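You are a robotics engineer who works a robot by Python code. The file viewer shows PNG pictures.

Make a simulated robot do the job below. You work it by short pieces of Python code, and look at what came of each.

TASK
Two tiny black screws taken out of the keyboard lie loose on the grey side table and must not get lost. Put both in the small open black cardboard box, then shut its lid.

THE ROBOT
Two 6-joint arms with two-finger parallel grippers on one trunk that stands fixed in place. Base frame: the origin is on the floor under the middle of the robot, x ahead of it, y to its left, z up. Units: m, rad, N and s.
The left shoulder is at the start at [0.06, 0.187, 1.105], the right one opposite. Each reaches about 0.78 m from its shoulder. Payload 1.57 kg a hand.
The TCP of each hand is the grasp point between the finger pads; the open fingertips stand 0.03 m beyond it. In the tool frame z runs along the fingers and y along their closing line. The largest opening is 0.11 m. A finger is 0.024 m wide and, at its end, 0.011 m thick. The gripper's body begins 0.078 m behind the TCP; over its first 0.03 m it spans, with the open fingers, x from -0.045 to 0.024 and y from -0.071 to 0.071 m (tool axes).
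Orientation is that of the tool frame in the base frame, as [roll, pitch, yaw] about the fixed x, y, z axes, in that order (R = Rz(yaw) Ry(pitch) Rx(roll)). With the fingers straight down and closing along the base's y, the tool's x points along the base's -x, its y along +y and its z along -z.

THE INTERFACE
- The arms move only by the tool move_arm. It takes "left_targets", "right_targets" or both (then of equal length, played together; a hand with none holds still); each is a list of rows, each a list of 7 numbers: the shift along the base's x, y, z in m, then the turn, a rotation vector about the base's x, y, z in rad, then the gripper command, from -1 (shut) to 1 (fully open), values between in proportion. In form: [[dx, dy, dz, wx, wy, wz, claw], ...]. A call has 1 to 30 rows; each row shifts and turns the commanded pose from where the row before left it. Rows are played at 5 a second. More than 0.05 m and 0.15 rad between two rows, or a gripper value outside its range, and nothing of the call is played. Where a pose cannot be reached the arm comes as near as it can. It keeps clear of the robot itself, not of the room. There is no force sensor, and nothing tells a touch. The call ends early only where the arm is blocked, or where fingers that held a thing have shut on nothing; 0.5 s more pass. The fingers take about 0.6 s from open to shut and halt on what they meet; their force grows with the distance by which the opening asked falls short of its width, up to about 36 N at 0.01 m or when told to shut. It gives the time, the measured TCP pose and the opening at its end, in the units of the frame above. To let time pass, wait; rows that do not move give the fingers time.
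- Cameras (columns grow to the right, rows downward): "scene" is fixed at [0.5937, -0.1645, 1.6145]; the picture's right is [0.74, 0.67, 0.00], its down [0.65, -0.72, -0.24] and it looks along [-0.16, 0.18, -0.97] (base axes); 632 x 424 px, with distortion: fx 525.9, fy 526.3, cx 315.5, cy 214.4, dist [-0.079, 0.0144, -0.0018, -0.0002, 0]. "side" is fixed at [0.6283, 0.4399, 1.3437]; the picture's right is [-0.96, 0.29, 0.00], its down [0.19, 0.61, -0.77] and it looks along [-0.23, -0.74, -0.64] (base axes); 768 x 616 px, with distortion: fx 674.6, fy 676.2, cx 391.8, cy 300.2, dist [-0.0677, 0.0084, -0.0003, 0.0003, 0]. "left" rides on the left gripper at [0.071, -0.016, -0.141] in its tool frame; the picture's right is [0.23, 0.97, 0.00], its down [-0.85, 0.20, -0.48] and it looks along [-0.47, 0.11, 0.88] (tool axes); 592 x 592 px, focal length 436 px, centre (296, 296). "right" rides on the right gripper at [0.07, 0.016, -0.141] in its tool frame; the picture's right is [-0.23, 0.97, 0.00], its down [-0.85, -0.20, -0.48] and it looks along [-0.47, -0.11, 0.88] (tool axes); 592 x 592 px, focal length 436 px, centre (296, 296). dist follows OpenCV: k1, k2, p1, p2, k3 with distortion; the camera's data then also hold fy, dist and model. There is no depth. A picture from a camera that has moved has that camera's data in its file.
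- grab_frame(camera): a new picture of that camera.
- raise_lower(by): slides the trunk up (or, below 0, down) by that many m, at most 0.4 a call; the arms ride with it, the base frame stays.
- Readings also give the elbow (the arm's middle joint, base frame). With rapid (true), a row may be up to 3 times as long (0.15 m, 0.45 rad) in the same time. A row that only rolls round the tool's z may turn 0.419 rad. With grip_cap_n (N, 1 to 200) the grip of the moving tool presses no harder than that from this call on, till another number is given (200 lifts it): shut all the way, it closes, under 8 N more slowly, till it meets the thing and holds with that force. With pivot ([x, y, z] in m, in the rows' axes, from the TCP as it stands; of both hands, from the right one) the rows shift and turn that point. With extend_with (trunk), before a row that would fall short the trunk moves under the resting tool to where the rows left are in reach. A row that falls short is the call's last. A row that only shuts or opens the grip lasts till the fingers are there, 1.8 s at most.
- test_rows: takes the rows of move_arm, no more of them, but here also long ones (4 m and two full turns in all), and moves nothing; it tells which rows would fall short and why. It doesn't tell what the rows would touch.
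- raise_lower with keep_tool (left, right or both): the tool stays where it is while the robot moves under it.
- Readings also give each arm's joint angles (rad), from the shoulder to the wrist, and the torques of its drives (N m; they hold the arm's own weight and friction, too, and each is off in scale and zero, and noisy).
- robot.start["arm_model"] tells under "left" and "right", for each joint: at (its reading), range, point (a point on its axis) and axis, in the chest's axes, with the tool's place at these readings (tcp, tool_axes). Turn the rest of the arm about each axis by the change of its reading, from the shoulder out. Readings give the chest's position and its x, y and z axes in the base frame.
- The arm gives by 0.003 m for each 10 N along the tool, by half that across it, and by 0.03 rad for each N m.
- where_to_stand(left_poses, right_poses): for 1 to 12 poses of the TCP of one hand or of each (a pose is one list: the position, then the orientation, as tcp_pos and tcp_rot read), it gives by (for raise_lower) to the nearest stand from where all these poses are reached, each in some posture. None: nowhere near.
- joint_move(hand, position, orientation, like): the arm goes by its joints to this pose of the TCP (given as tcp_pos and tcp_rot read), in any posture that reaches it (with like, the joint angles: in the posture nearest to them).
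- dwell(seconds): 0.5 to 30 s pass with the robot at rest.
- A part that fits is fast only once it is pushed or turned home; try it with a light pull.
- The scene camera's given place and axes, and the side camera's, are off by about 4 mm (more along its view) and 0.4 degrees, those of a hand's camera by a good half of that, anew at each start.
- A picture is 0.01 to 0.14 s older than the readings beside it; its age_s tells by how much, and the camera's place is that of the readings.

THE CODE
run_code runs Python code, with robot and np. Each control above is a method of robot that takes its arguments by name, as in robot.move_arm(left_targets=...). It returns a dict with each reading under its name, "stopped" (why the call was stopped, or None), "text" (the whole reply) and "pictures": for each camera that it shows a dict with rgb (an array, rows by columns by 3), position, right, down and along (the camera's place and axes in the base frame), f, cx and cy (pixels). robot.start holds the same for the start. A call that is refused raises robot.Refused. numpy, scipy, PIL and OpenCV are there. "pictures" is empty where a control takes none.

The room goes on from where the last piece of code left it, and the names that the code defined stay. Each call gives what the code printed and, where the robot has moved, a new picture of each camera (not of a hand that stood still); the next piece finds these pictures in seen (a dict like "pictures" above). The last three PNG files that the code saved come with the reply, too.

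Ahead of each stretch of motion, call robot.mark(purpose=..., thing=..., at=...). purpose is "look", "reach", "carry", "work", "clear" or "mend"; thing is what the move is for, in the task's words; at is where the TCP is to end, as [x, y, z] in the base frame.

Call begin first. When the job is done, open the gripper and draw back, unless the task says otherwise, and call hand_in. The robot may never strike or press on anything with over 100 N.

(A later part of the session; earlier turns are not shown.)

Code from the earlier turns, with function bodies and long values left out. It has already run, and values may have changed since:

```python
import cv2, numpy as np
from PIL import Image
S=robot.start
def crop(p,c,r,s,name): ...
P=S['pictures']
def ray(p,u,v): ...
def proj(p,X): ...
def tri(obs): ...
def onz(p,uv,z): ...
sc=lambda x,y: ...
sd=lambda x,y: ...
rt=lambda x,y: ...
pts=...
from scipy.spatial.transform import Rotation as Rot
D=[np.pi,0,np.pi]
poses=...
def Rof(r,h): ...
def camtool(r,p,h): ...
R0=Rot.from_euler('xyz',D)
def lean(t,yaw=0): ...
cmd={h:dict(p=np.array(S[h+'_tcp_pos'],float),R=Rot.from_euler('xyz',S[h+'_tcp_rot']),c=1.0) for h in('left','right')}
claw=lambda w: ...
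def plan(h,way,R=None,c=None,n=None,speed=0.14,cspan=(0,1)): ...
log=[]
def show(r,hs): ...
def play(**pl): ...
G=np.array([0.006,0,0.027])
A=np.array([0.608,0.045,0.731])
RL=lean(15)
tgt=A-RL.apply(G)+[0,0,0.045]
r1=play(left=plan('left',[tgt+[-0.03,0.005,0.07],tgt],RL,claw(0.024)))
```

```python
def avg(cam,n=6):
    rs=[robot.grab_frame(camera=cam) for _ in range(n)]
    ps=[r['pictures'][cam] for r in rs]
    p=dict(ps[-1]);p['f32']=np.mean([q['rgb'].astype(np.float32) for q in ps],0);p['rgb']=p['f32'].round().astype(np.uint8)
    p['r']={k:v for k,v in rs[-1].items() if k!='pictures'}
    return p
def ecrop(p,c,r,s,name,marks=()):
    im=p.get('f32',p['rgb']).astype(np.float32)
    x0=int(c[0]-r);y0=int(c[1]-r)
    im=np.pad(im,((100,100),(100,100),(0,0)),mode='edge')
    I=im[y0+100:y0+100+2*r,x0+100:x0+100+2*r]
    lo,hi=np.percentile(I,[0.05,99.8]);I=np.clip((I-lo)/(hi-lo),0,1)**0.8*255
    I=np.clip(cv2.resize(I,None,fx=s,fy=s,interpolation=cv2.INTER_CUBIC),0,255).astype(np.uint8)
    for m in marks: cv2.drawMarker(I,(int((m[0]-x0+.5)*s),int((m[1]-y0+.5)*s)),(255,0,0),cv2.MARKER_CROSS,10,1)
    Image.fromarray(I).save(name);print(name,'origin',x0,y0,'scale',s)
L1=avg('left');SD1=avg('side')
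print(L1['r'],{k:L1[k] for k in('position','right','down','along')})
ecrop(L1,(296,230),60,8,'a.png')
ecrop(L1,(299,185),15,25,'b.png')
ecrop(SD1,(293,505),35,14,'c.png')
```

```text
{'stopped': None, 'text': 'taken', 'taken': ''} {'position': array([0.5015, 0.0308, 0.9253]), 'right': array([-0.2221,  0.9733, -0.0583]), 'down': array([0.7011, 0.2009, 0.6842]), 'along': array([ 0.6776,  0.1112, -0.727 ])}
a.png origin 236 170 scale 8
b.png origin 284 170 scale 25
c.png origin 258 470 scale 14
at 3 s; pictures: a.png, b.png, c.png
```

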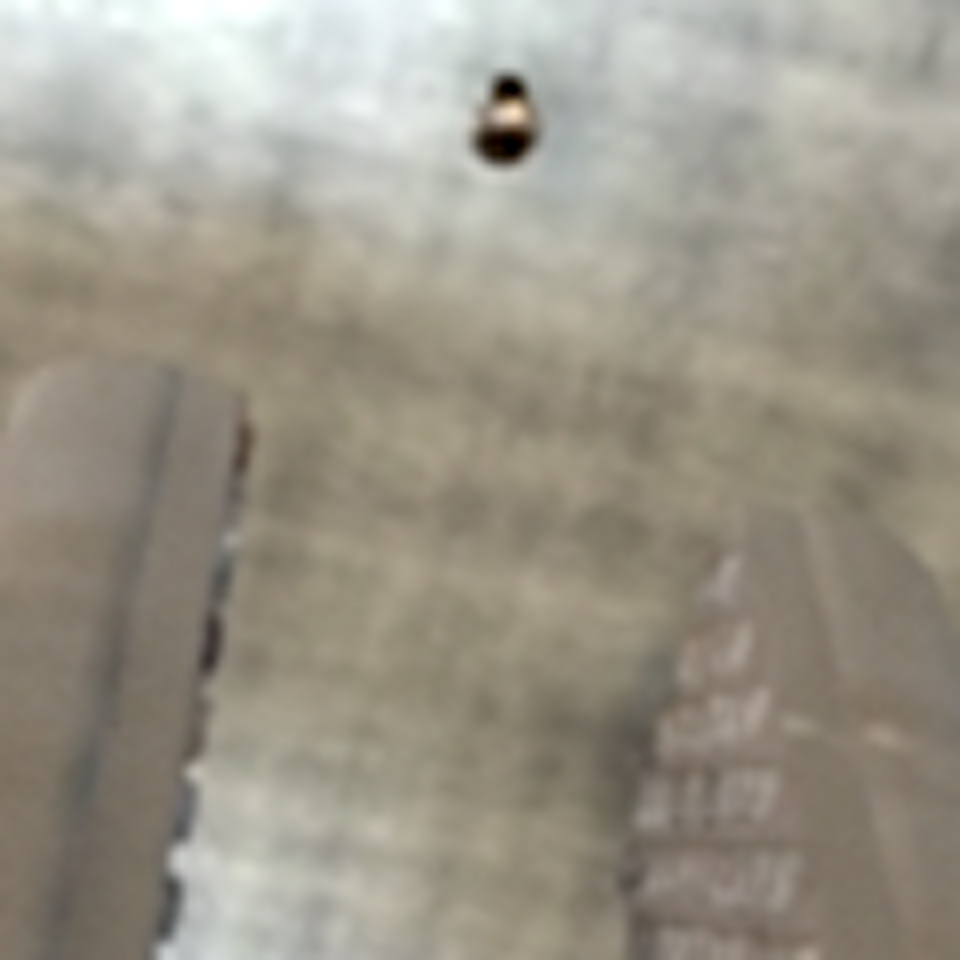

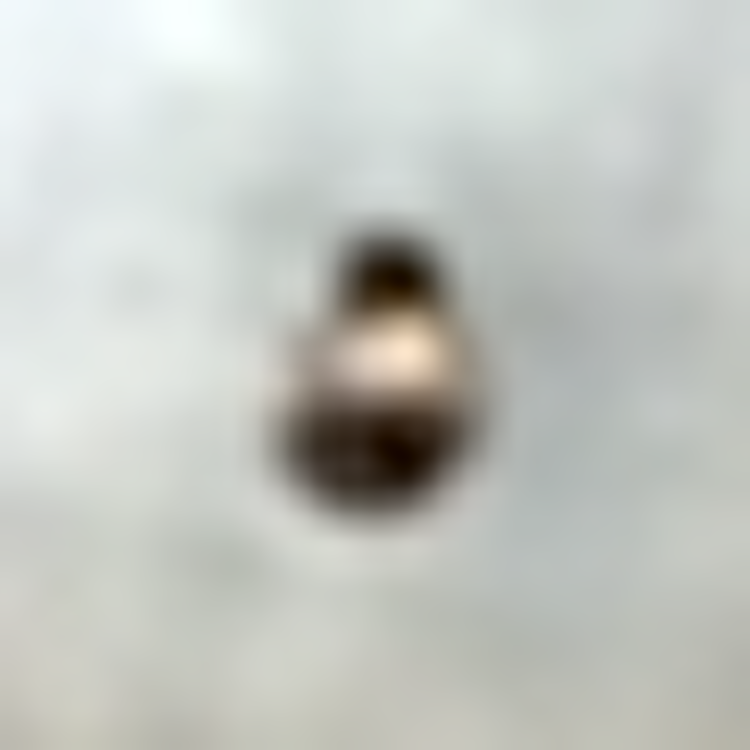

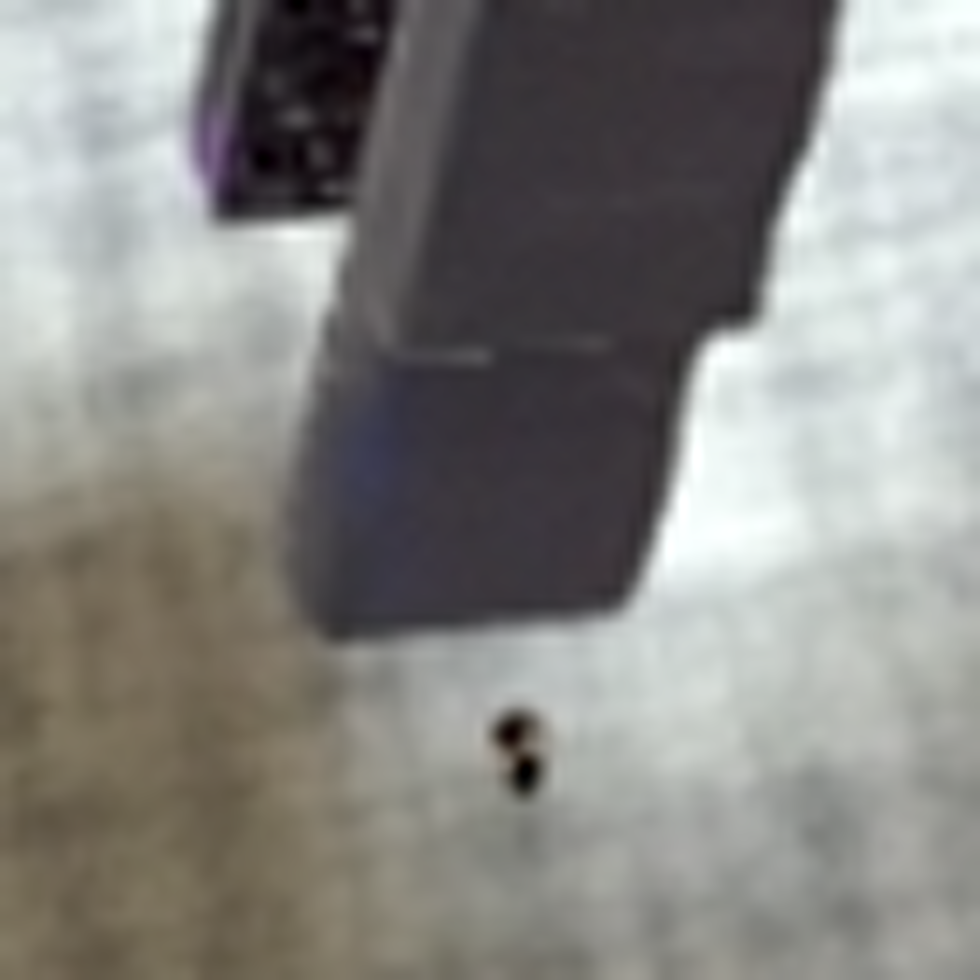

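```python
from scipy.optimize import least_squares
def projN(p,X):
    d=np.asarray(X,float)-p['position']
    x=d@p['right']/(d@p['along']);y=d@p['down']/(d@p['along'])
    if 'dist' in p:
        k1,k2,p1,p2,k3=p['dist'];r2=x*x+y*y;k=1+k1*r2+k2*r2*r2
        x,y=x*k+2*p1*x*y+p2*(r2+2*x*x),y*k+p1*(r2+2*y*y)+2*p2*x*y
    return np.stack([p['cx']+p['f']*x,p['cy']+p.get('fy',p['f'])*y],-1)
def rect(p,c,half,z,res=0.0007):
    g=np.arange(-half,half+1)*res
    X=np.stack([c[0]+g[None,:]+0*g[:,None],c[1]+g[:,None]+0*g[None,:],np.full((len(g),len(g)),z)],-1)
    uv=projN(p,X).astype(np.float32);im=p.get('f32',p['rgb']).astype(np.float32).mean(2)
    H,W=im.shape
    if uv.min()<0 or uv[...,0].max()>W-1 or uv[...,1].max()>H-1:return None
    I=np.log(cv2.remap(im,uv[...,0],uv[...,1],cv2.INTER_CUBIC).clip(1)+5)
    return cv2.GaussianBlur(I,(0,0),1.2)-cv2.GaussianBlur(I,(0,0),7)
def match(pa,pb,z,xs,ys,th=0.6,h=26,sr=20,res=0.0007):
    out=[]
    for x in xs:
        for y in ys:
            if 0.45<x<0.6 and -0.2<y<-0.03: continue
            a=rect(pa,(x,y),h,z,res);b=rect(pb,(x,y),h+sr,z,res)
            if a is None or b is None or a.std()>0.07:continue
            m=cv2.matchTemplate(b,a,cv2.TM_CCOEFF_NORMED);j,i=np.unravel_index(m.argmax(),m.shape)
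            if m.max()<th or min(i,j)==0 or max(i,j)==2*sr:continue
            f=lambda l,c,r:0.5*(l-r)/(l-2*c+r)
            dx=(i-sr+f(*m[j,i-1:i+2]))*res;dy=(j-sr+f(*m[j-1:j+2,i]))*res
            out.append((projN(pa,[x,y,z]),projN(pb,[x+dx,y+dy,z]),x,y,dx,dy,m.max()))
    return out
SC1=avg('scene');RT0=avg('right')
views={'L0':(P['left'],'left',S),'L1':(L1,'left',r1),'R0':(RT0,'right',r1),'SD':(P['side'],'side',None),'SD1':(SD1,'side',None),'SC':(P['scene'],'scene',None),'SC1':(SC1,'scene',None)}
xs=np.arange(0.36,0.85,0.025);ys=np.arange(-0.13,0.25,0.025)
M={}
for a,b in[('L0','L1'),('L0','SD'),('L1','SD'),('SD','SC'),('L0','SC'),('L1','SC'),('R0','SD1'),('R0','L0'),('R0','SC1')]:
    M[a,b]=match(views[a][0],views[b][0],0.725,xs,ys)
    m=np.array([q[2:] for q in M[a,b]]);print(a,b,len(m),np.median(m,0) if len(m) else '',m[:,2:4].std(0) if len(m) else '')
```

```text
L0 L1 26 [ 0.61    0.07   -0.0004 -0.0009  0.9233] [0.003  0.0027]
L0 SD 84 [ 0.46    0.045   0.0011 -0.0019  0.9429] [0.0002 0.0003]
L1 SD 34 [ 0.635  -0.03    0.0017 -0.0008  0.9341] [0.0002 0.0002]
SD SC 142 [ 0.6225  0.02   -0.0059 -0.0008  0.9428] [0.0007 0.0007]
L0 SC 108 [ 0.51    0.095  -0.0046 -0.0031  0.9168] [0.0006 0.0006]
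L1 SC 45 [ 0.635   0.02   -0.0044 -0.0014  0.9133] [0.0001 0.0005]
R0 SD1 6 [ 0.435  -0.105   0.0004  0.0001  0.9404] [0.0003 0.0006]
R0 L0 6 [ 0.5225 -0.0675 -0.001   0.0031  0.9046] [0.0026 0.0063]
R0 SC1 3 [ 0.61   -0.03   -0.0015  0.0022  0.8756] [0.0001 0.0003]
at 3 s; pictures: none, as the robot has not moved
```

```python
cams=['left','right','side','scene']
def corr(v,x,vn=None):
    p,c,r=v;i=cams.index(c);e=x[6*i:6*i+6]
    B=np.stack([p['right'],p['down'],p['along']],1);B2=B@Rot.from_rotvec(e[3:]).as_matrix()
    q={k:p[k] for k in p if k not in('r',)};q['position']=p['position']+B@e[:3]
    q['right'],q['down'],q['along']=B2.T
    q['f']=p['f']*(1+x[26+i])
    if 'fy' in p:q['fy']=p['fy']*(1+x[26+i])
    return q
def onzN(p,uv,z):
    uv=np.asarray(uv,float)
    if 'dist' in p:
        K=np.array([[p['f'],0,p['cx']],[0,p['fy'],p['cy']],[0,0,1.]])
        n=cv2.undistortPoints(uv[:,None],K,np.array(p['dist'],float))[:,0]
    else:n=(uv-[p['cx'],p['cy']])/p['f']
    d=n[:,:1]*p['right']+n[:,1:]*p['down']+p['along']
    return p['position']+d*((z-p['position'][2])/d[:,2:])
cp=lambda x0,y0,s,x,y:(x0+x/s-.5,y0+y/s-.5)
tips=[('L0','left',S,1,-1,(158,194.5)),('L0','left',S,-1,-1,(153,250.8)),('L0','left',S,1,1,(425.1,255.1)),('L0','left',S,-1,1,(407.3,300.5)),
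('L1','left',r1,1,-1,(265.9,218.5)),('L1','left',r1,1,1,(328.25,232.6)),
('SD','left',S,-1,-1,cp(400,260,5,222,320)),('SD','left',S,1,-1,cp(400,260,5,343,293)),('SD1','left',r1,-1,-1,cp(258,470,14,215,224)),
('R0','right',r1,1,-1,cp(90,230,8,650,175)),('R0','right',r1,-1,-1,cp(90,230,8,797,555)),('R0','right',r1,1,1,cp(400,170,8,226,186)),('R0','right',r1,-1,1,cp(400,170,8,262,612))]
def resid(x,verbose=False):
    V={k:corr(v,x) for k,v in views.items()};out=[]
    for (a,b),m in M.items():
        if not m:continue
        d=onzN(V[a],[q[0] for q in m],x[24])-onzN(V[b],[q[1] for q in m],x[24])
        if verbose:print(a,b,np.median(np.abs(d[:,:2]),0)*1000)
        out.append(d[:,:2].ravel()/0.0004)
    for vn,h,r,sx,sy,uv in tips:
        X=np.array(r[h+'_tcp_pos'])+Rof(r,h)@[sx*0.0118,sy*(r[h+'_gripper_width']/2+x[25]),0.0298]
        e=projN(V[vn],X)-uv;out.append(e/0.6)
        if verbose:print(vn,e)
    sig=np.r_[[.002,.002,.003,.003,.003,.003]*2,[.003,.003,.005,.005,.005,.005]*2]
    out+= [x[:24]/sig,[x[25]/0.001],x[26:30]/0.004]
    return np.concatenate(out)
def solve():
    global X0,V
    x0=np.zeros(30);x0[24]=0.725
    s=least_squares(resid,x0,loss='soft_l1',x_scale=0.002);X0=s.x
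    C=np.linalg.inv(s.jac.T@s.jac)
    print(X0[:24].reshape(4,6),X0[24:],'sd z',C[24,24]**.5);resid(X0,True)
    V={k:corr(v,X0) for k,v in views.items()}
solve()
hA=[(V['L1'],cp(284,170,25,378,412)),(V['SD1'],cp(258,470,14,520,735)),(V['L0'],cp(201,292,20,408,410)),(V['SC'],sc(891,243))]
print('head A',tri(hA))
print('tip A',tri([(V['L1'],cp(284,170,25,388,278)),(V['SD1'],cp(258,470,14,523,785))]))
ecrop(L1,(12,190),15,25,'a.png');ecrop(SD1,(235,427),15,25,'b.png');ecrop(SC1,(365,337),15,25,'c.png')
```

```text
[[ 0.0006 -0.0024  0.0019 -0.0034 -0.001   0.0067]
 [-0.0024  0.0028 -0.0068  0.0052 -0.0019  0.0053]
 [-0.0042  0.0028  0.0024 -0.0018  0.0092  0.0048]
 [ 0.0034  0.0005 -0.0028 -0.0002  0.0022  0.0103]] [ 0.7209  0.0009  0.0035 -0.001  -0.0034  0.    ] sd z 0.00047810142279634615
L0 L1 [0.0968 0.0867]
L0 SD [0.0501 0.0505]
L1 SD [0.0722 0.0545]
SD SC [0.0399 0.0418]
L0 SC [0.0467 0.0526]
L1 SC [0.0809 0.0517]
R0 SD1 [0.0363 0.102 ]
R0 L0 [0.1339 0.1205]
R0 SC1 [0.1414 0.1118]
L0 [-1.0007  0.2417]
L0 [ 0.0285 -1.642 ]
L0 [-0.0369 -2.9542]
L0 [-1.2163 -0.5714]
L1 [1.4875 1.3196]
L1 [0.6068 0.4368]
SD [-0.3736 -0.2176]
SD [-0.044  -0.1463]
SD1 [-0.7306  1.2672]
R0 [-0.1492  1.1218]
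R0 [ 0.1494 -0.4131]
R0 [-0.2384  0.2988]
R0 [ 0.4371 -0.582 ]
head A (array([0.6099, 0.0458, 0.7279]), [0.0001, 0.0003, 0.0002, 0.0002])
tip A (array([0.6104, 0.0457, 0.7216]), [0.0001, 0.0001])
a.png origin -3 175 scale 25
b.png origin 220 412 scale 25
c.png origin 350 322 scale 25
at 3 s; pictures: a.png, b.png, c.png
```

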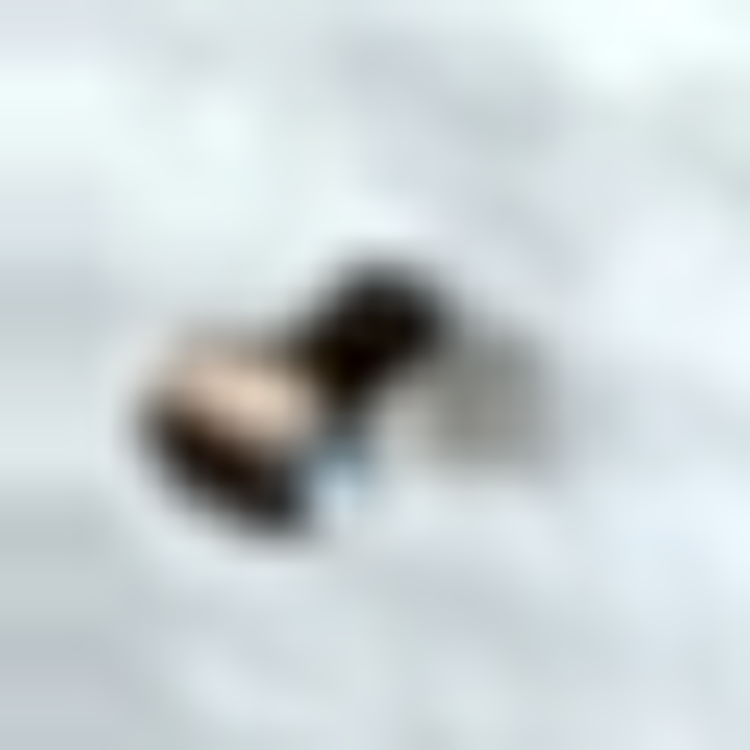

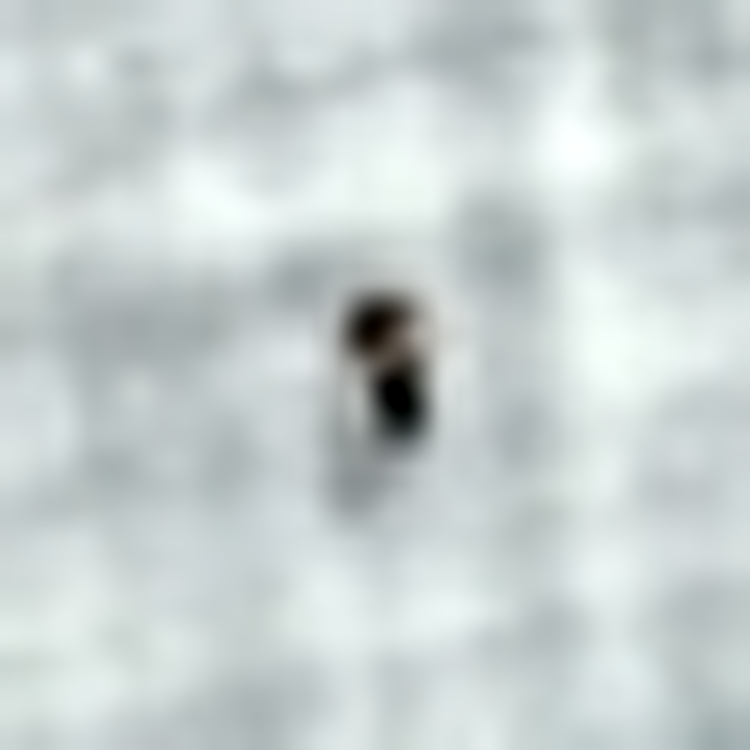

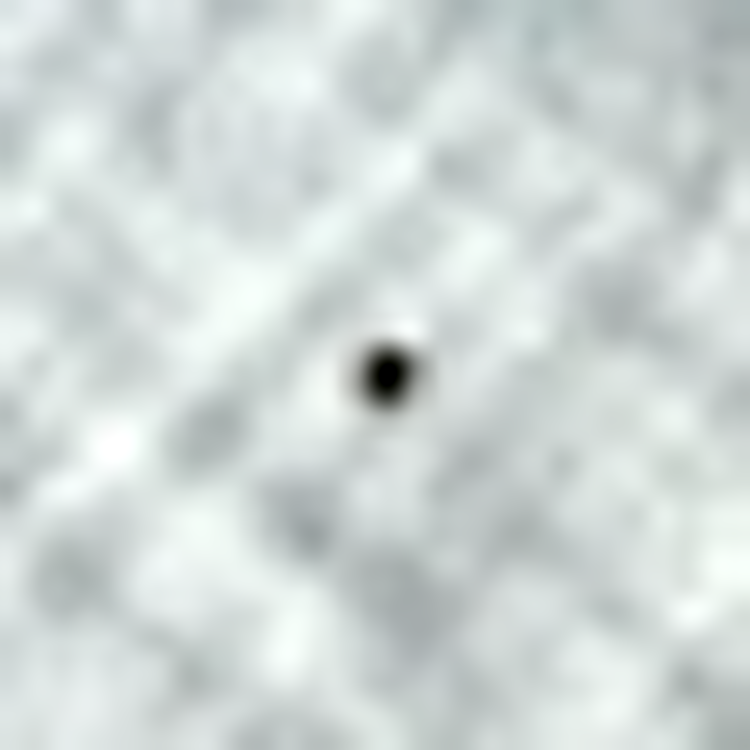

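```python
print(camtool(S,P['left'],'left')['position'],camtool(r1,L1,'left')['position'])
print(camtool(S,P['right'],'right')['position'],camtool(r1,RT0,'right')['position'])
hB=[(V['L1'],cp(-3,175,25,250,438)),(V['SD1'],cp(220,412,25,385,330)),(V['SC1'],cp(350,322,25,388,376))]
print('head B',tri(hB));B=tri(hB)[0];A=tri(hA)[0]
box={}
for k,o in pts.items():
    if k in'AB':continue
    t=tri([(V[n],q[1]) for n,q in zip(('SC','SD','R0'),o)]);box[k]=t[0];print(k,t)
G=np.array([0.005,0,0.0265])
tgt=A-RL.apply(G)
print('final tcp',tgt,'low corner',tgt+RL.apply([0.012,0,0.03]))
off=np.array(r1['left_tcp_pos'])-cmd['left']['p']
r2=play(left=plan('left',[tgt-0.5*off+[0,0,0.005]],RL,claw(0.014),n=6))
L2=avg('left');SD2=avg('side')
ecrop(L2,(296,240),40,12,'a.png');ecrop(SD2,(293,520),35,14,'c.png')
```

```text
[ 0.0693 -0.0138 -0.1429] [ 0.0699 -0.0147 -0.1431]
[ 0.0696  0.016  -0.1415] [ 0.0692  0.0168 -0.1402]
head B (array([ 0.6512, -0.1014,  0.728 ]), [0.0003, 0.0003, 0.0003])
lidL (array([ 0.4998, -0.0538,  0.7834]), [0.0001, 0.0003, 0.0003])
lidR (array([ 0.5018, -0.1333,  0.7832]), [0.0002, 0.0003, 0.0004])
hingeL (array([ 0.5261, -0.0537,  0.7377]), [0.0004, 0.0005, 0.0003])
hingeR (array([ 0.5283, -0.1321,  0.7369]), [0.0025, 0.0014, 0.0012])
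frontL (array([ 0.5747, -0.0522,  0.7372]), [0.0001, 0.0, 0.0001])
frontR (array([ 0.5767, -0.1309,  0.7382]), [0.0014, 0.0001, 0.0014])
final tcp [0.6079 0.0458 0.7548] low corner [0.604  0.0458 0.7227]
stopped None t 4.5 chest [0.0011, -0.002, 1.1032]
left [0.6083, 0.0451, 0.7588] [-3.14, 0.259, -3.137] 0.0141 cmd [0.6083 0.0452 0.759 ] tq [0.02, -15.67, -0.73, -3.94, -0.17, -0.35, 0.13]
a.png origin 256 200 scale 12
c.png origin 258 485 scale 14
at 5 s; pictures: scene, left, side, a.png, c.png
```

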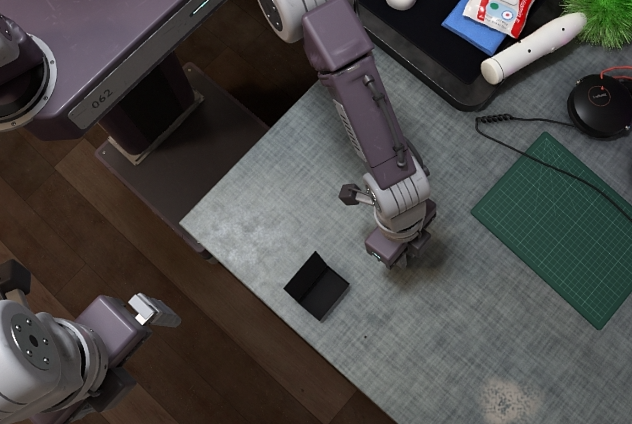

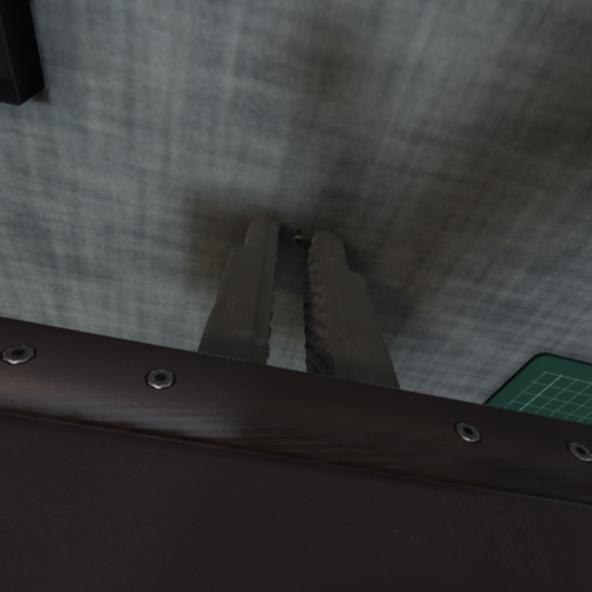

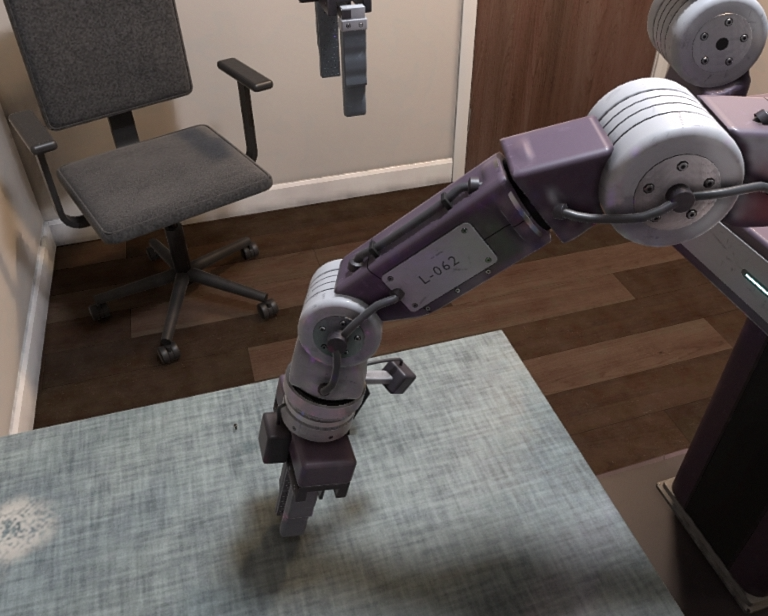

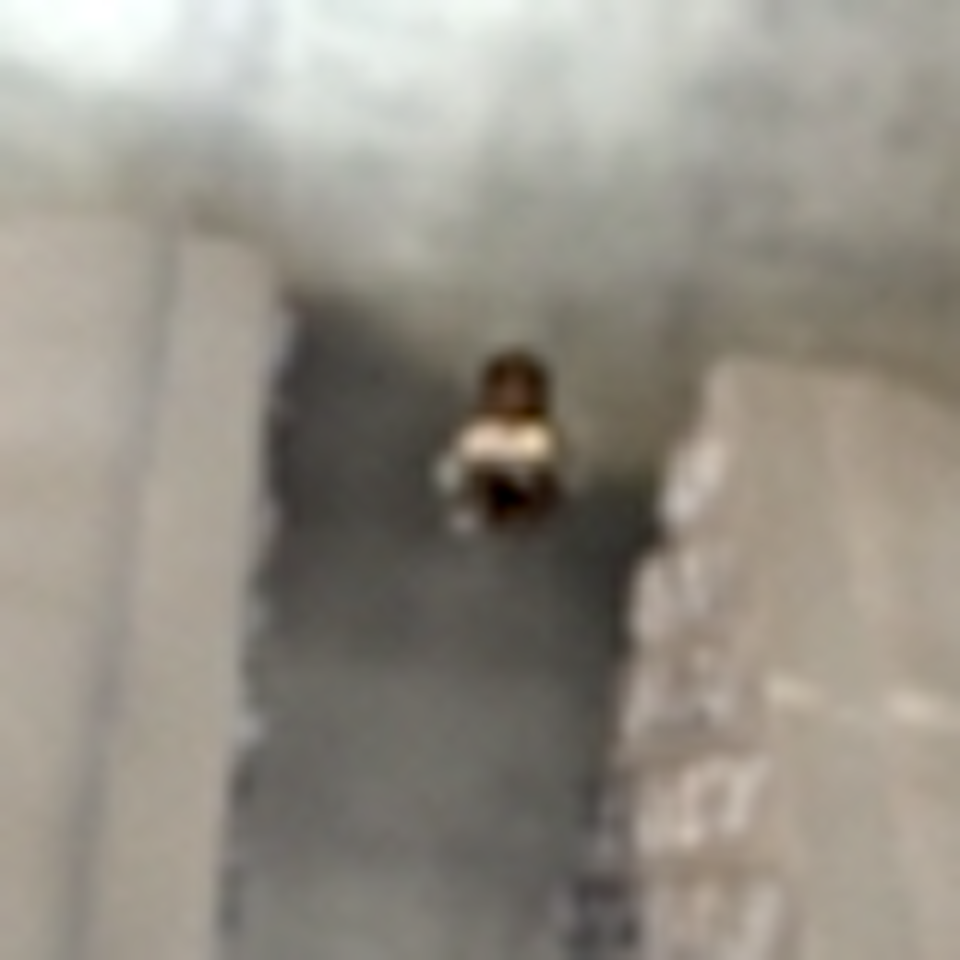

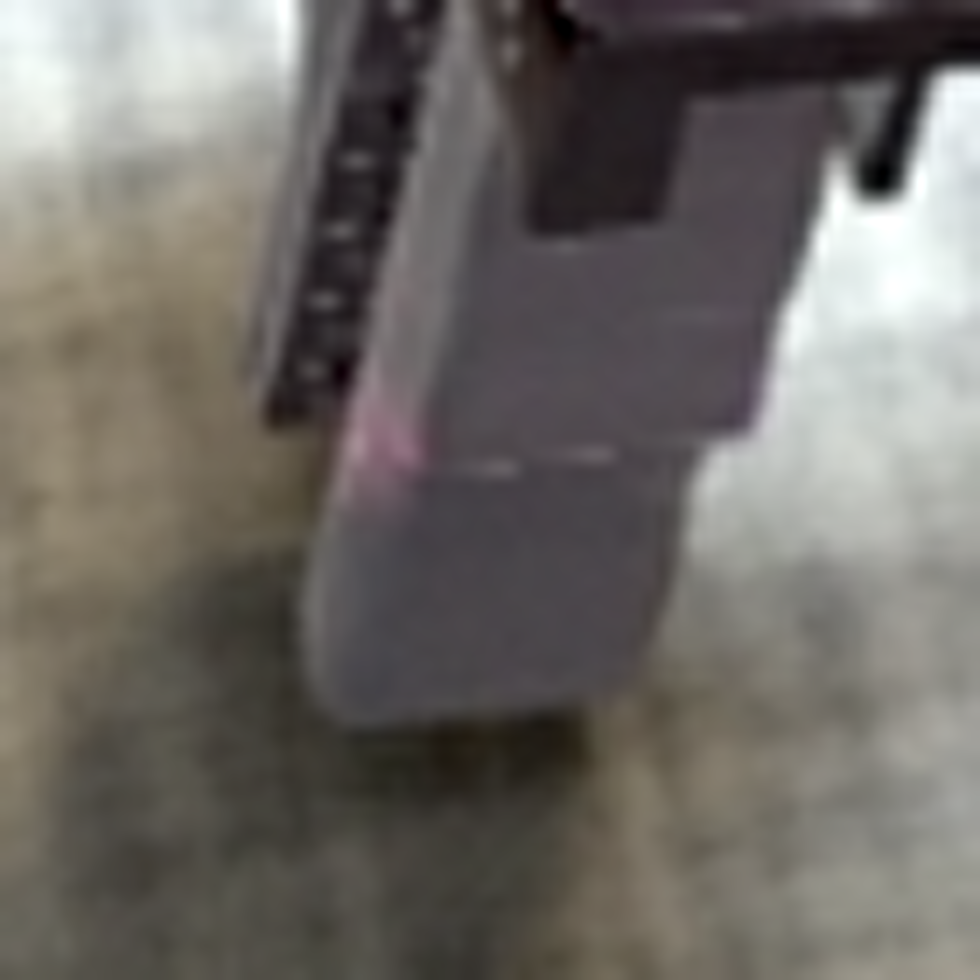

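```python
views['L2']=(L2,'left',r2);views['SD2']=(SD2,'side',None)
for a,b in[('L2','L1'),('L2','SD'),('L2','SC'),('L2','L0')]:
    M[a,b]=match(views[a][0],views[b][0],0.725,np.arange(0.5,0.85,0.02),np.arange(-0.13,0.25,0.02),th=0.75,sr=14);print(a,b,len(M[a,b]))
tips+=[('L2','left',r2,1,-1,cp(256,200,12,276,252)),('L2','left',r2,1,1,cp(256,200,12,718,358)),('SD2','left',r2,-1,-1,cp(258,485,14,264,428))]
Bm=lambda p:np.stack([p['right'],p['down'],p['along']],1)
CT={}
def setCT(h,prs):
    qs=[camtool(r,p,h) for r,p in prs]
    CT[h]=(np.mean([q['position'] for q in qs],0),Rot.from_matrix([Bm(q) for q in qs]).mean().as_matrix())
setCT('left',[(S,P['left']),(r1,L1),(r2,L2)]);setCT('right',[(S,P['right']),(r1,RT0)])
def toolpose(p,h):
    R=Rot.from_matrix(Bm(p)).as_matrix()@CT[h][1].T;return p['position']-R@CT[h][0],R
handpic={('left',id(S)):P['left'],('left',id(r1)):L1,('left',id(r2)):L2,('right',id(r1)):RT0}
def resid(x,verbose=False):
    V={k:corr(v,x) for k,v in views.items()};out=[]
    for (a,b),m in M.items():
        if not m:continue
        d=onzN(V[a],[q[0] for q in m],x[24])-onzN(V[b],[q[1] for q in m],x[24])
        if verbose:print(a,b,np.median(np.abs(d[:,:2]),0)*1000)
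        out.append(d[:,:2].ravel()/0.0004)
    for vn,h,r,sx,sy,uv in tips:
        t,R=toolpose(handpic[h,id(r)],h)
        X=t+R@[sx*0.0118,sy*(r[h+'_gripper_width']/2+x[25]),0.0298]
        e=projN(V[vn],X)-uv;out.append(e/0.6)
        if verbose:print(vn,e)
    sig=np.r_[[.002,.002,.003,.003,.003,.003]*2,[.003,.003,.005,.005,.005,.005]*2]
    out+= [x[:24]/sig,[x[25]/0.001],x[26:30]/0.004]
    return np.concatenate(out)
solve()
hA=[(V['L2'],cp(256,200,12,504,474)),(V['L1'],cp(284,170,25,378,412)),(V['SD1'],cp(258,470,14,520,735)),(V['L0'],cp(201,292,20,408,410)),(V['SC'],sc(891,243))]
A=tri(hA)[0];print(tri(hA))
t,R=toolpose(L2,'left');print(t,'head in tool',R.T@(A-t),R.T@(onz(V['L2'],hA[0][1],A[2])-t),'low corner',t+R@[.012,0,.03])
```

```text
L2 L1 31
L2 SD 23
L2 SC 33
L2 L0 19
[[ 0.0012 -0.002   0.0014 -0.0026 -0.0012  0.0065]
 [-0.0017  0.0023 -0.006   0.0035 -0.0039  0.0047]
 [-0.0038  0.0033  0.0011 -0.0015  0.0085  0.0049]
 [ 0.004   0.0002 -0.0072 -0.0005  0.0018  0.0101]] [ 0.7201  0.001   0.0045 -0.0045 -0.0045  0.0025] sd z 0.00035908848913919413
L0 L1 [0.0854 0.2939]
L0 SD [0.0595 0.0465]
L1 SD [0.1341 0.1286]
SD SC [0.0411 0.0432]
L0 SC [0.0675 0.0528]
L1 SC [0.1548 0.1823]
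R0 SD1 [0.103  0.0803]
R0 L0 [0.1988 0.1541]
R0 SC1 [0.3006 0.1374]
L2 L1 [0.133  0.5704]
L2 SD [0.0921 0.1754]
L2 SC [0.144  0.2138]
L2 L0 [0.105  0.3244]
L0 [0.1915 1.0504]
L0 [ 1.0833 -0.9677]
L0 [ 0.8712 -1.9329]
L0 [-0.3571  0.3477]
L1 [-0.4535  0.1211]
L1 [-0.9197 -0.6689]
SD [-0.3511 -0.2211]
SD [-0.0439 -0.1238]
SD1 [ 0.13   -0.2858]
R0 [0.0165 0.9898]
R0 [ 0.2913 -0.6762]
R0 [-0.239   0.4244]
R0 [ 0.3707 -0.5356]
L2 [-1.1924  0.6716]
L2 [0.3694 0.0971]
SD2 [-0.4518  0.6262]
(array([0.6105, 0.0462, 0.7271]), [0.0004, 0.0002, 0.0002, 0.0003, 0.0002])
[0.6087 0.0442 0.7578] head in tool [0.0061 0.002  0.0302] [0.0059 0.0017 0.0302] low corner [0.6048 0.0442 0.7258]
at 5 s; pictures: none, as the robot has not moved
```

```python
def hv(): return [k for k,v in views.items() if v[2] is not None]
def pert(p,e):
    q={k:p[k] for k in p};q['position']=p['position']+e[:3];Q=Rot.from_rotvec(e[3:]).as_matrix()
    for k in('right','down','along'):q[k]=Q@p[k]
    return q
def build(x):
    W={};T={}
    H=hv()
    for k,(p,c,r) in views.items():
        if k in H:
            i=H.index(k);p=pert(p,x[30+6*i:36+6*i]);T[c,id(r)]=T[k]=toolpose(p,c)
        W[k]=corr((p,c,r),x)
    return W,T
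def resid(x,verbose=False):
    V,T=build(x);out=[]
    for (a,b),m in M.items():
        if not m:continue
        d=onzN(V[a],[q[0] for q in m],x[24])-onzN(V[b],[q[1] for q in m],x[24])
        if verbose:print(a,b,(np.median(np.abs(d[:,:2]),0)*1000).round(2),end='; ')
        out.append(d[:,:2].ravel()/0.0002)
    for vn,h,r,sx,sy,uv in tips:
        t,R=T[h,id(r)]
        X=t+R@[sx*0.0118,sy*(r[h+'_gripper_width']/2+x[25]),0.0298]
        e=projN(V[vn],X)-uv;out.append(e/0.6)
        if verbose:print(vn,e.round(1),end='; ')
    sig=np.r_[[.002,.002,.003,.003,.003,.003]*2,[.003,.003,.005,.005,.005,.005]*2]
    out+= [x[:24]/sig,[x[25]/0.001],x[26:30]/0.003,x[30:]/np.tile([.0005]*3+[.0015]*3,len(hv()))]
    return np.concatenate(out)
def solve():
    global X0,V,T
    x0=np.zeros(30+6*len(hv()));x0[:len(X0)]=X0
    s=least_squares(resid,x0,loss='cauchy',f_scale=2.0,x_scale=0.002);X0=s.x
    C=np.linalg.inv(s.jac.T@s.jac)
    print(X0[:24].reshape(4,6),X0[24:30],'sd z',C[24,24]**.5,X0[30:].reshape(-1,6),sep='\n');resid(X0,True);print()
    V,T=build(X0)
solve()
hA=[(V['L2'],cp(256,200,12,504,474)),(V['L1'],cp(284,170,25,378,412)),(V['SD1'],cp(258,470,14,520,735)),(V['L0'],cp(201,292,20,408,410)),(V['SC'],sc(891,243))]
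A=tri(hA)[0];print(tri(hA))
t,R=T['L2'];print(t,'head in tool',R.T@(A-t),R.T@(onz(V['L2'],hA[0][1],A[2])-t),'low corner',t+R@[.012,0,.03])
```

```text
[[ 0.0004 -0.0019  0.0023 -0.0021  0.0029  0.0032]
 [-0.0024  0.0016 -0.0061 -0.0002  0.0002  0.0019]
 [-0.002   0.0034  0.0001 -0.0018  0.0048  0.0014]
 [ 0.0028  0.0021 -0.0028  0.001   0.0032  0.0045]]
[ 0.7203  0.0008  0.0022 -0.0012 -0.0009 -0.0001]
sd z
0.0006197061912348414
[[ 0.0001 -0.0007 -0.0003 -0.0006 -0.0007  0.0011]
 [ 0.0001 -0.     -0.0003  0.0014 -0.0004  0.0002]
 [ 0.     -0.      0.      0.0002 -0.0001  0.0001]
 [-0.0004  0.0007  0.0009  0.0005  0.0007 -0.0013]]
L0 L1 [0.06 0.05]; L0 SD [0.04 0.04]; L1 SD [0.05 0.04]; SD SC [0.04 0.04]; L0 SC [0.05 0.05]; L1 SC [0.04 0.05]; R0 SD1 [0.06 0.06]; R0 L0 [0.06 0.07]; R0 SC1 [0.1 0. ]; L2 L1 [0.04 0.07]; L2 SD [0.04 0.09]; L2 SC [0.05 0.08]; L2 L0 [0.04 0.09]; L0 [0.3 0.4]; L0 [ 0.9 -1.4]; L0 [ 0.9 -1.5]; L0 [-0.6  0.8]; L1 [0. 0.]; L1 [-0.9 -0.6]; SD [-0.3 -0.5]; SD [ 0.1 -0.3]; SD1 [-0.1 -0.2]; R0 [-0.3  0.3]; R0 [-0.1 -1.2]; R0 [-0.   0.7]; R0 [ 0.3 -0.2]; L2 [-0.7  0.6]; L2 [0.3 0.1]; SD2 [-0.1  0.4]; 
(array([0.6104, 0.0467, 0.7274]), [0.0002, 0.0001, 0.0002, 0.0003, 0.0001])
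[0.6082 0.0448 0.7587] head in tool [0.0058 0.0019 0.0308] [0.0057 0.0017 0.0308] low corner [0.6042 0.0448 0.7266]
at 5 s; pictures: none, as the robot has not moved
```

```python
r3=play(left=plan('left',[cmd['left']['p']+[0,0.0016,-0.0045]],n=3))
L3=avg('left')
def tp(h,X):  # tool point -> pixel of that hand's camera
    k=[k for k in hv() if views[k][1]==h][-1];t,R=T[k];return projN(V[k],t+R@np.array(X))
ecrop(L3,(296,240),40,12,'a.png',marks=[tp('left',[0.0045,0,0.0265])])
```

```text
stopped None t 5.4 chest [0.001, -0.002, 1.1032]
left [0.6071, 0.0464, 0.7551] [-3.14, 0.261, -3.137] 0.0141 cmd [0.6083 0.0468 0.7545] tq [0.24, -15.85, -0.8, -4.16, -0.08, -0.34, 0.07]
a.png origin 256 200 scale 12
at 5 s; pictures: scene, left, side, a.png
```

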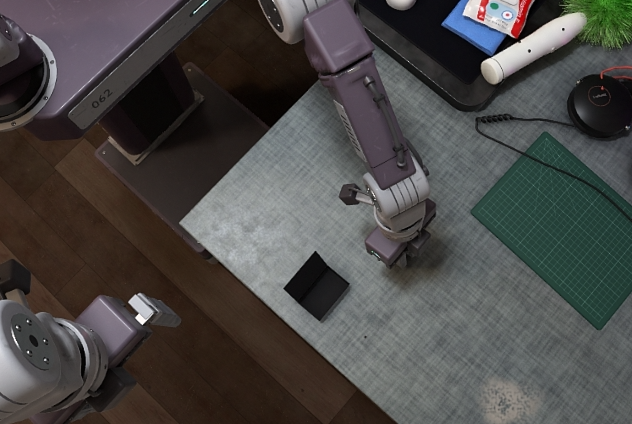

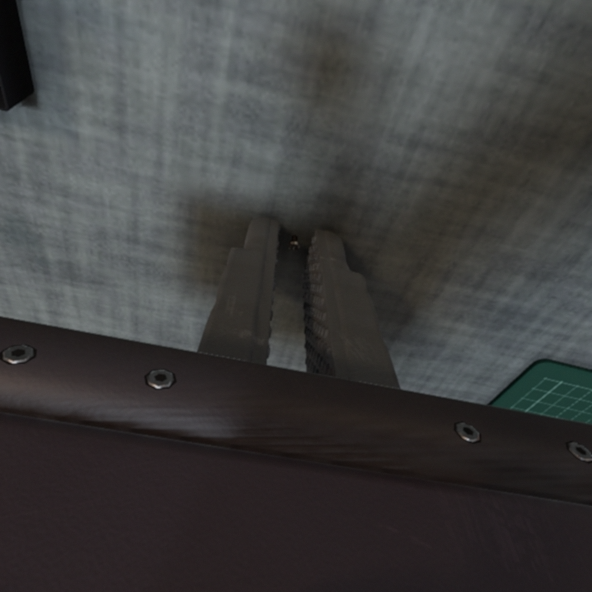

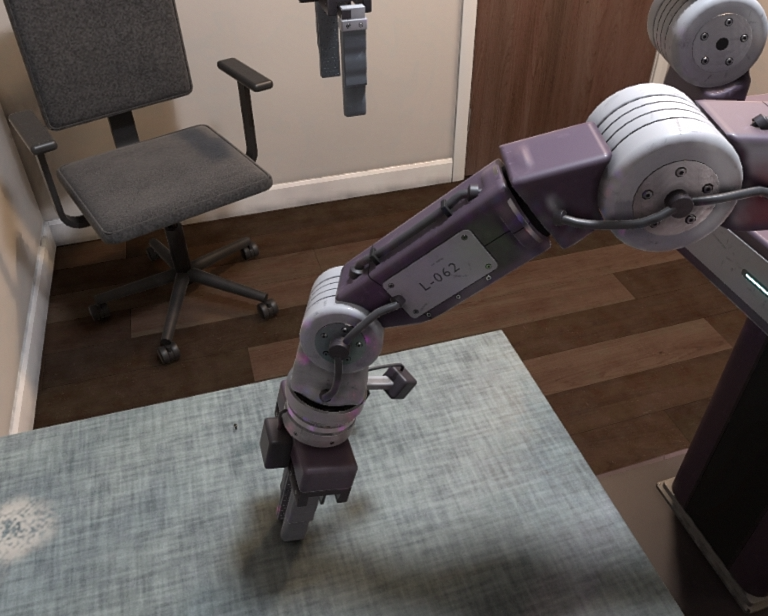

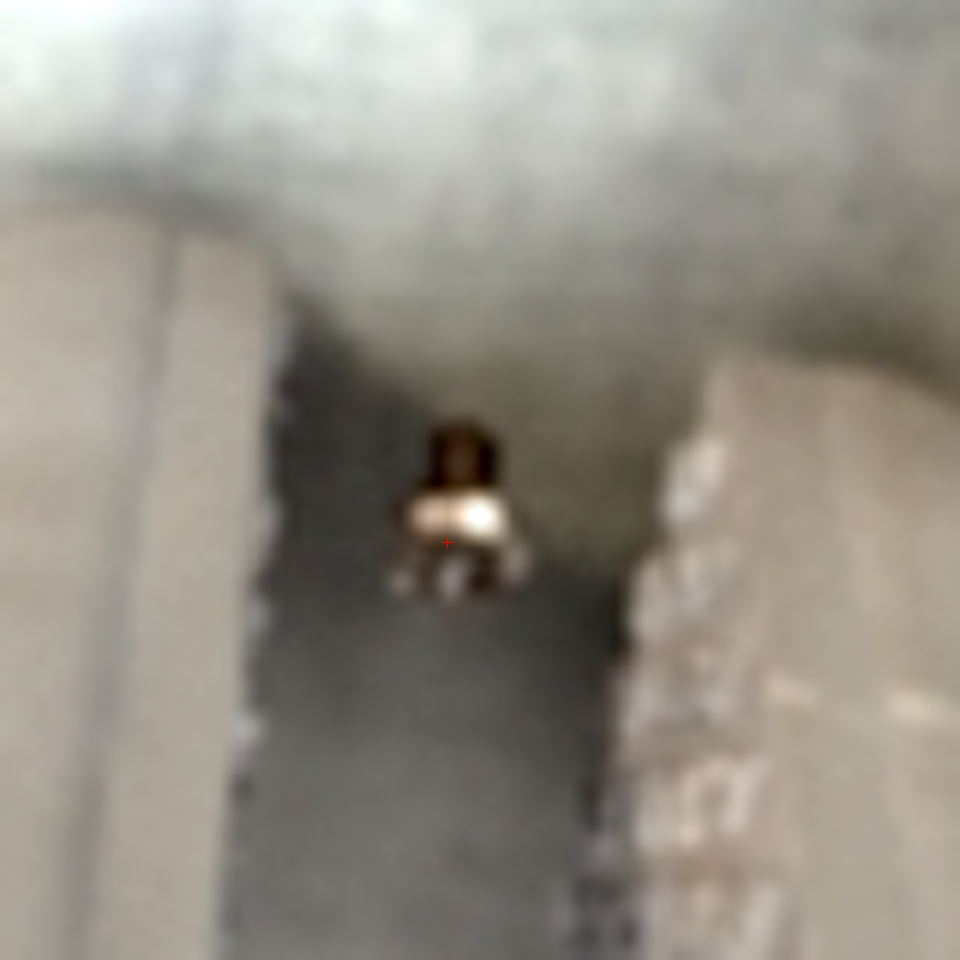

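```python
def grip(h,c,**k):
    r=robot.move_arm(**{h+'_targets':[[0,0,0,0,0,0,float(c)]]},**k);cmd[h]['c']=c;log.append(r);show(r,[h]);return r
r4=grip('left',-1,grip_cap_n=7)
L4=avg('left')
ecrop(L4,(296,240),40,12,'a.png',marks=[tp('left',[0.0045,0,0.0265])])
```

```text
stopped None t 6.1 chest [0.001, -0.0019, 1.1032]
left [0.6074, 0.046, 0.7555] [3.142, 0.259, -3.137] 0.0032 cmd [0.6083 0.0468 0.7545] tq [-0.42, -15.38, -0.61, -4.37, -0.04, -0.26, 0.09]
a.png origin 256 200 scale 12
at 6 s; pictures: scene, left, side, a.png
```

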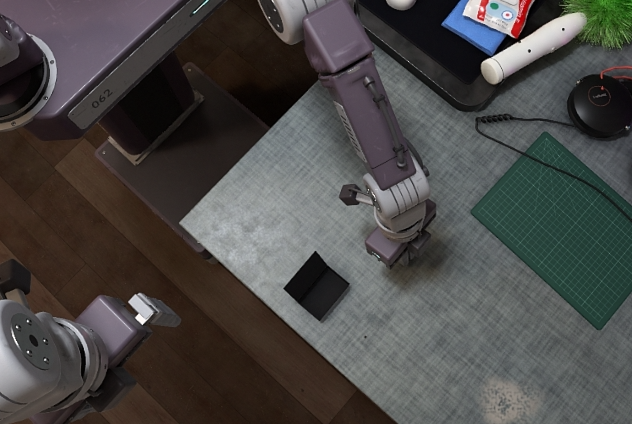

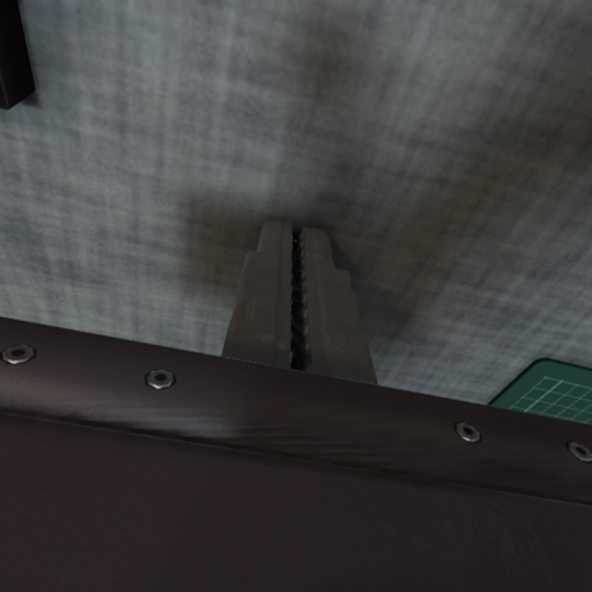

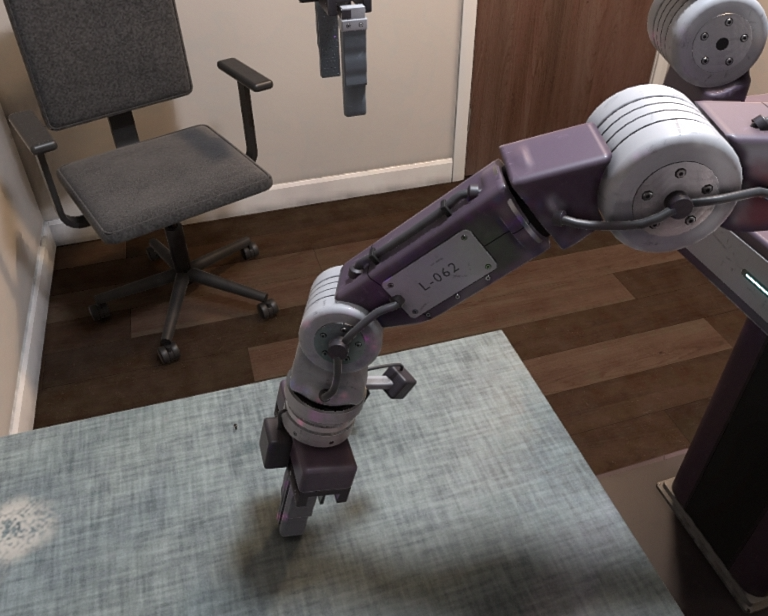

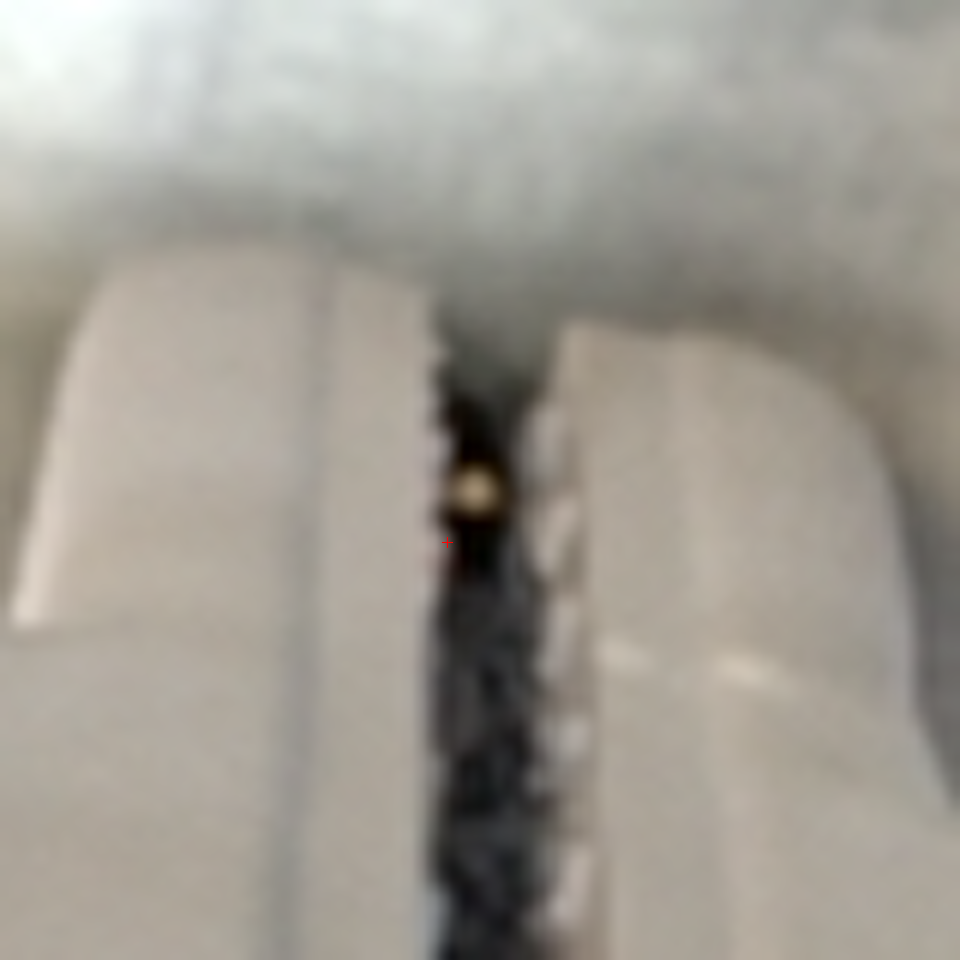

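```python
dropA=np.array([0.547,-0.080,0.7578])
robot.mark(purpose='carry',thing='first black screw',at=list(map(float,dropA)))
p=cmd['left']['p']
pl=plan('left',[p+[0,0,0.06],dropA+[0.005,0,0.075],dropA+[0,0,0.026]],n=13)
print(p+np.cumsum(np.array(pl[0])[:,:3],0))
print(robot.test_rows(left_targets=pl[0])['text'])
r5=play(left=pl)
L5=avg('left');SD5=avg('side')
ecrop(L5,(296,220),120,4,'a.png');ecrop(L5,(296,240),40,12,'b.png');ecrop(SD5,(320,420),60,8,'c.png')
```

```text
[[ 0.6082  0.0467  0.7576]
 [ 0.6076  0.0452  0.7659]
 [ 0.6052  0.0399  0.7774]
 [ 0.6006  0.0296  0.7891]
 [ 0.594   0.015   0.7991]
 [ 0.5861 -0.0023  0.8064]
 [ 0.5776 -0.0208  0.8107]
 [ 0.5689 -0.0392  0.8119]
 [ 0.5608 -0.056   0.8096]
 [ 0.5539 -0.0695  0.8036]
 [ 0.5493 -0.0775  0.7947]
 [ 0.5474 -0.0798  0.7868]
 [ 0.547  -0.08    0.7838]]
every row is in reach
stopped None t 9.2 chest [0.0008, -0.0024, 1.1032]
left [0.5456, -0.0776, 0.7835] [-3.14, 0.264, 3.138] 0.004 cmd [ 0.547  -0.08    0.7838] tq [0.05, -14.43, -0.76, -4.63, -0.03, -0.17, 0.06]
a.png origin 176 100 scale 4
b.png origin 256 200 scale 12
c.png origin 260 360 scale 8
at 9 s; pictures: scene, left, side, a.png, b.png, c.png
```

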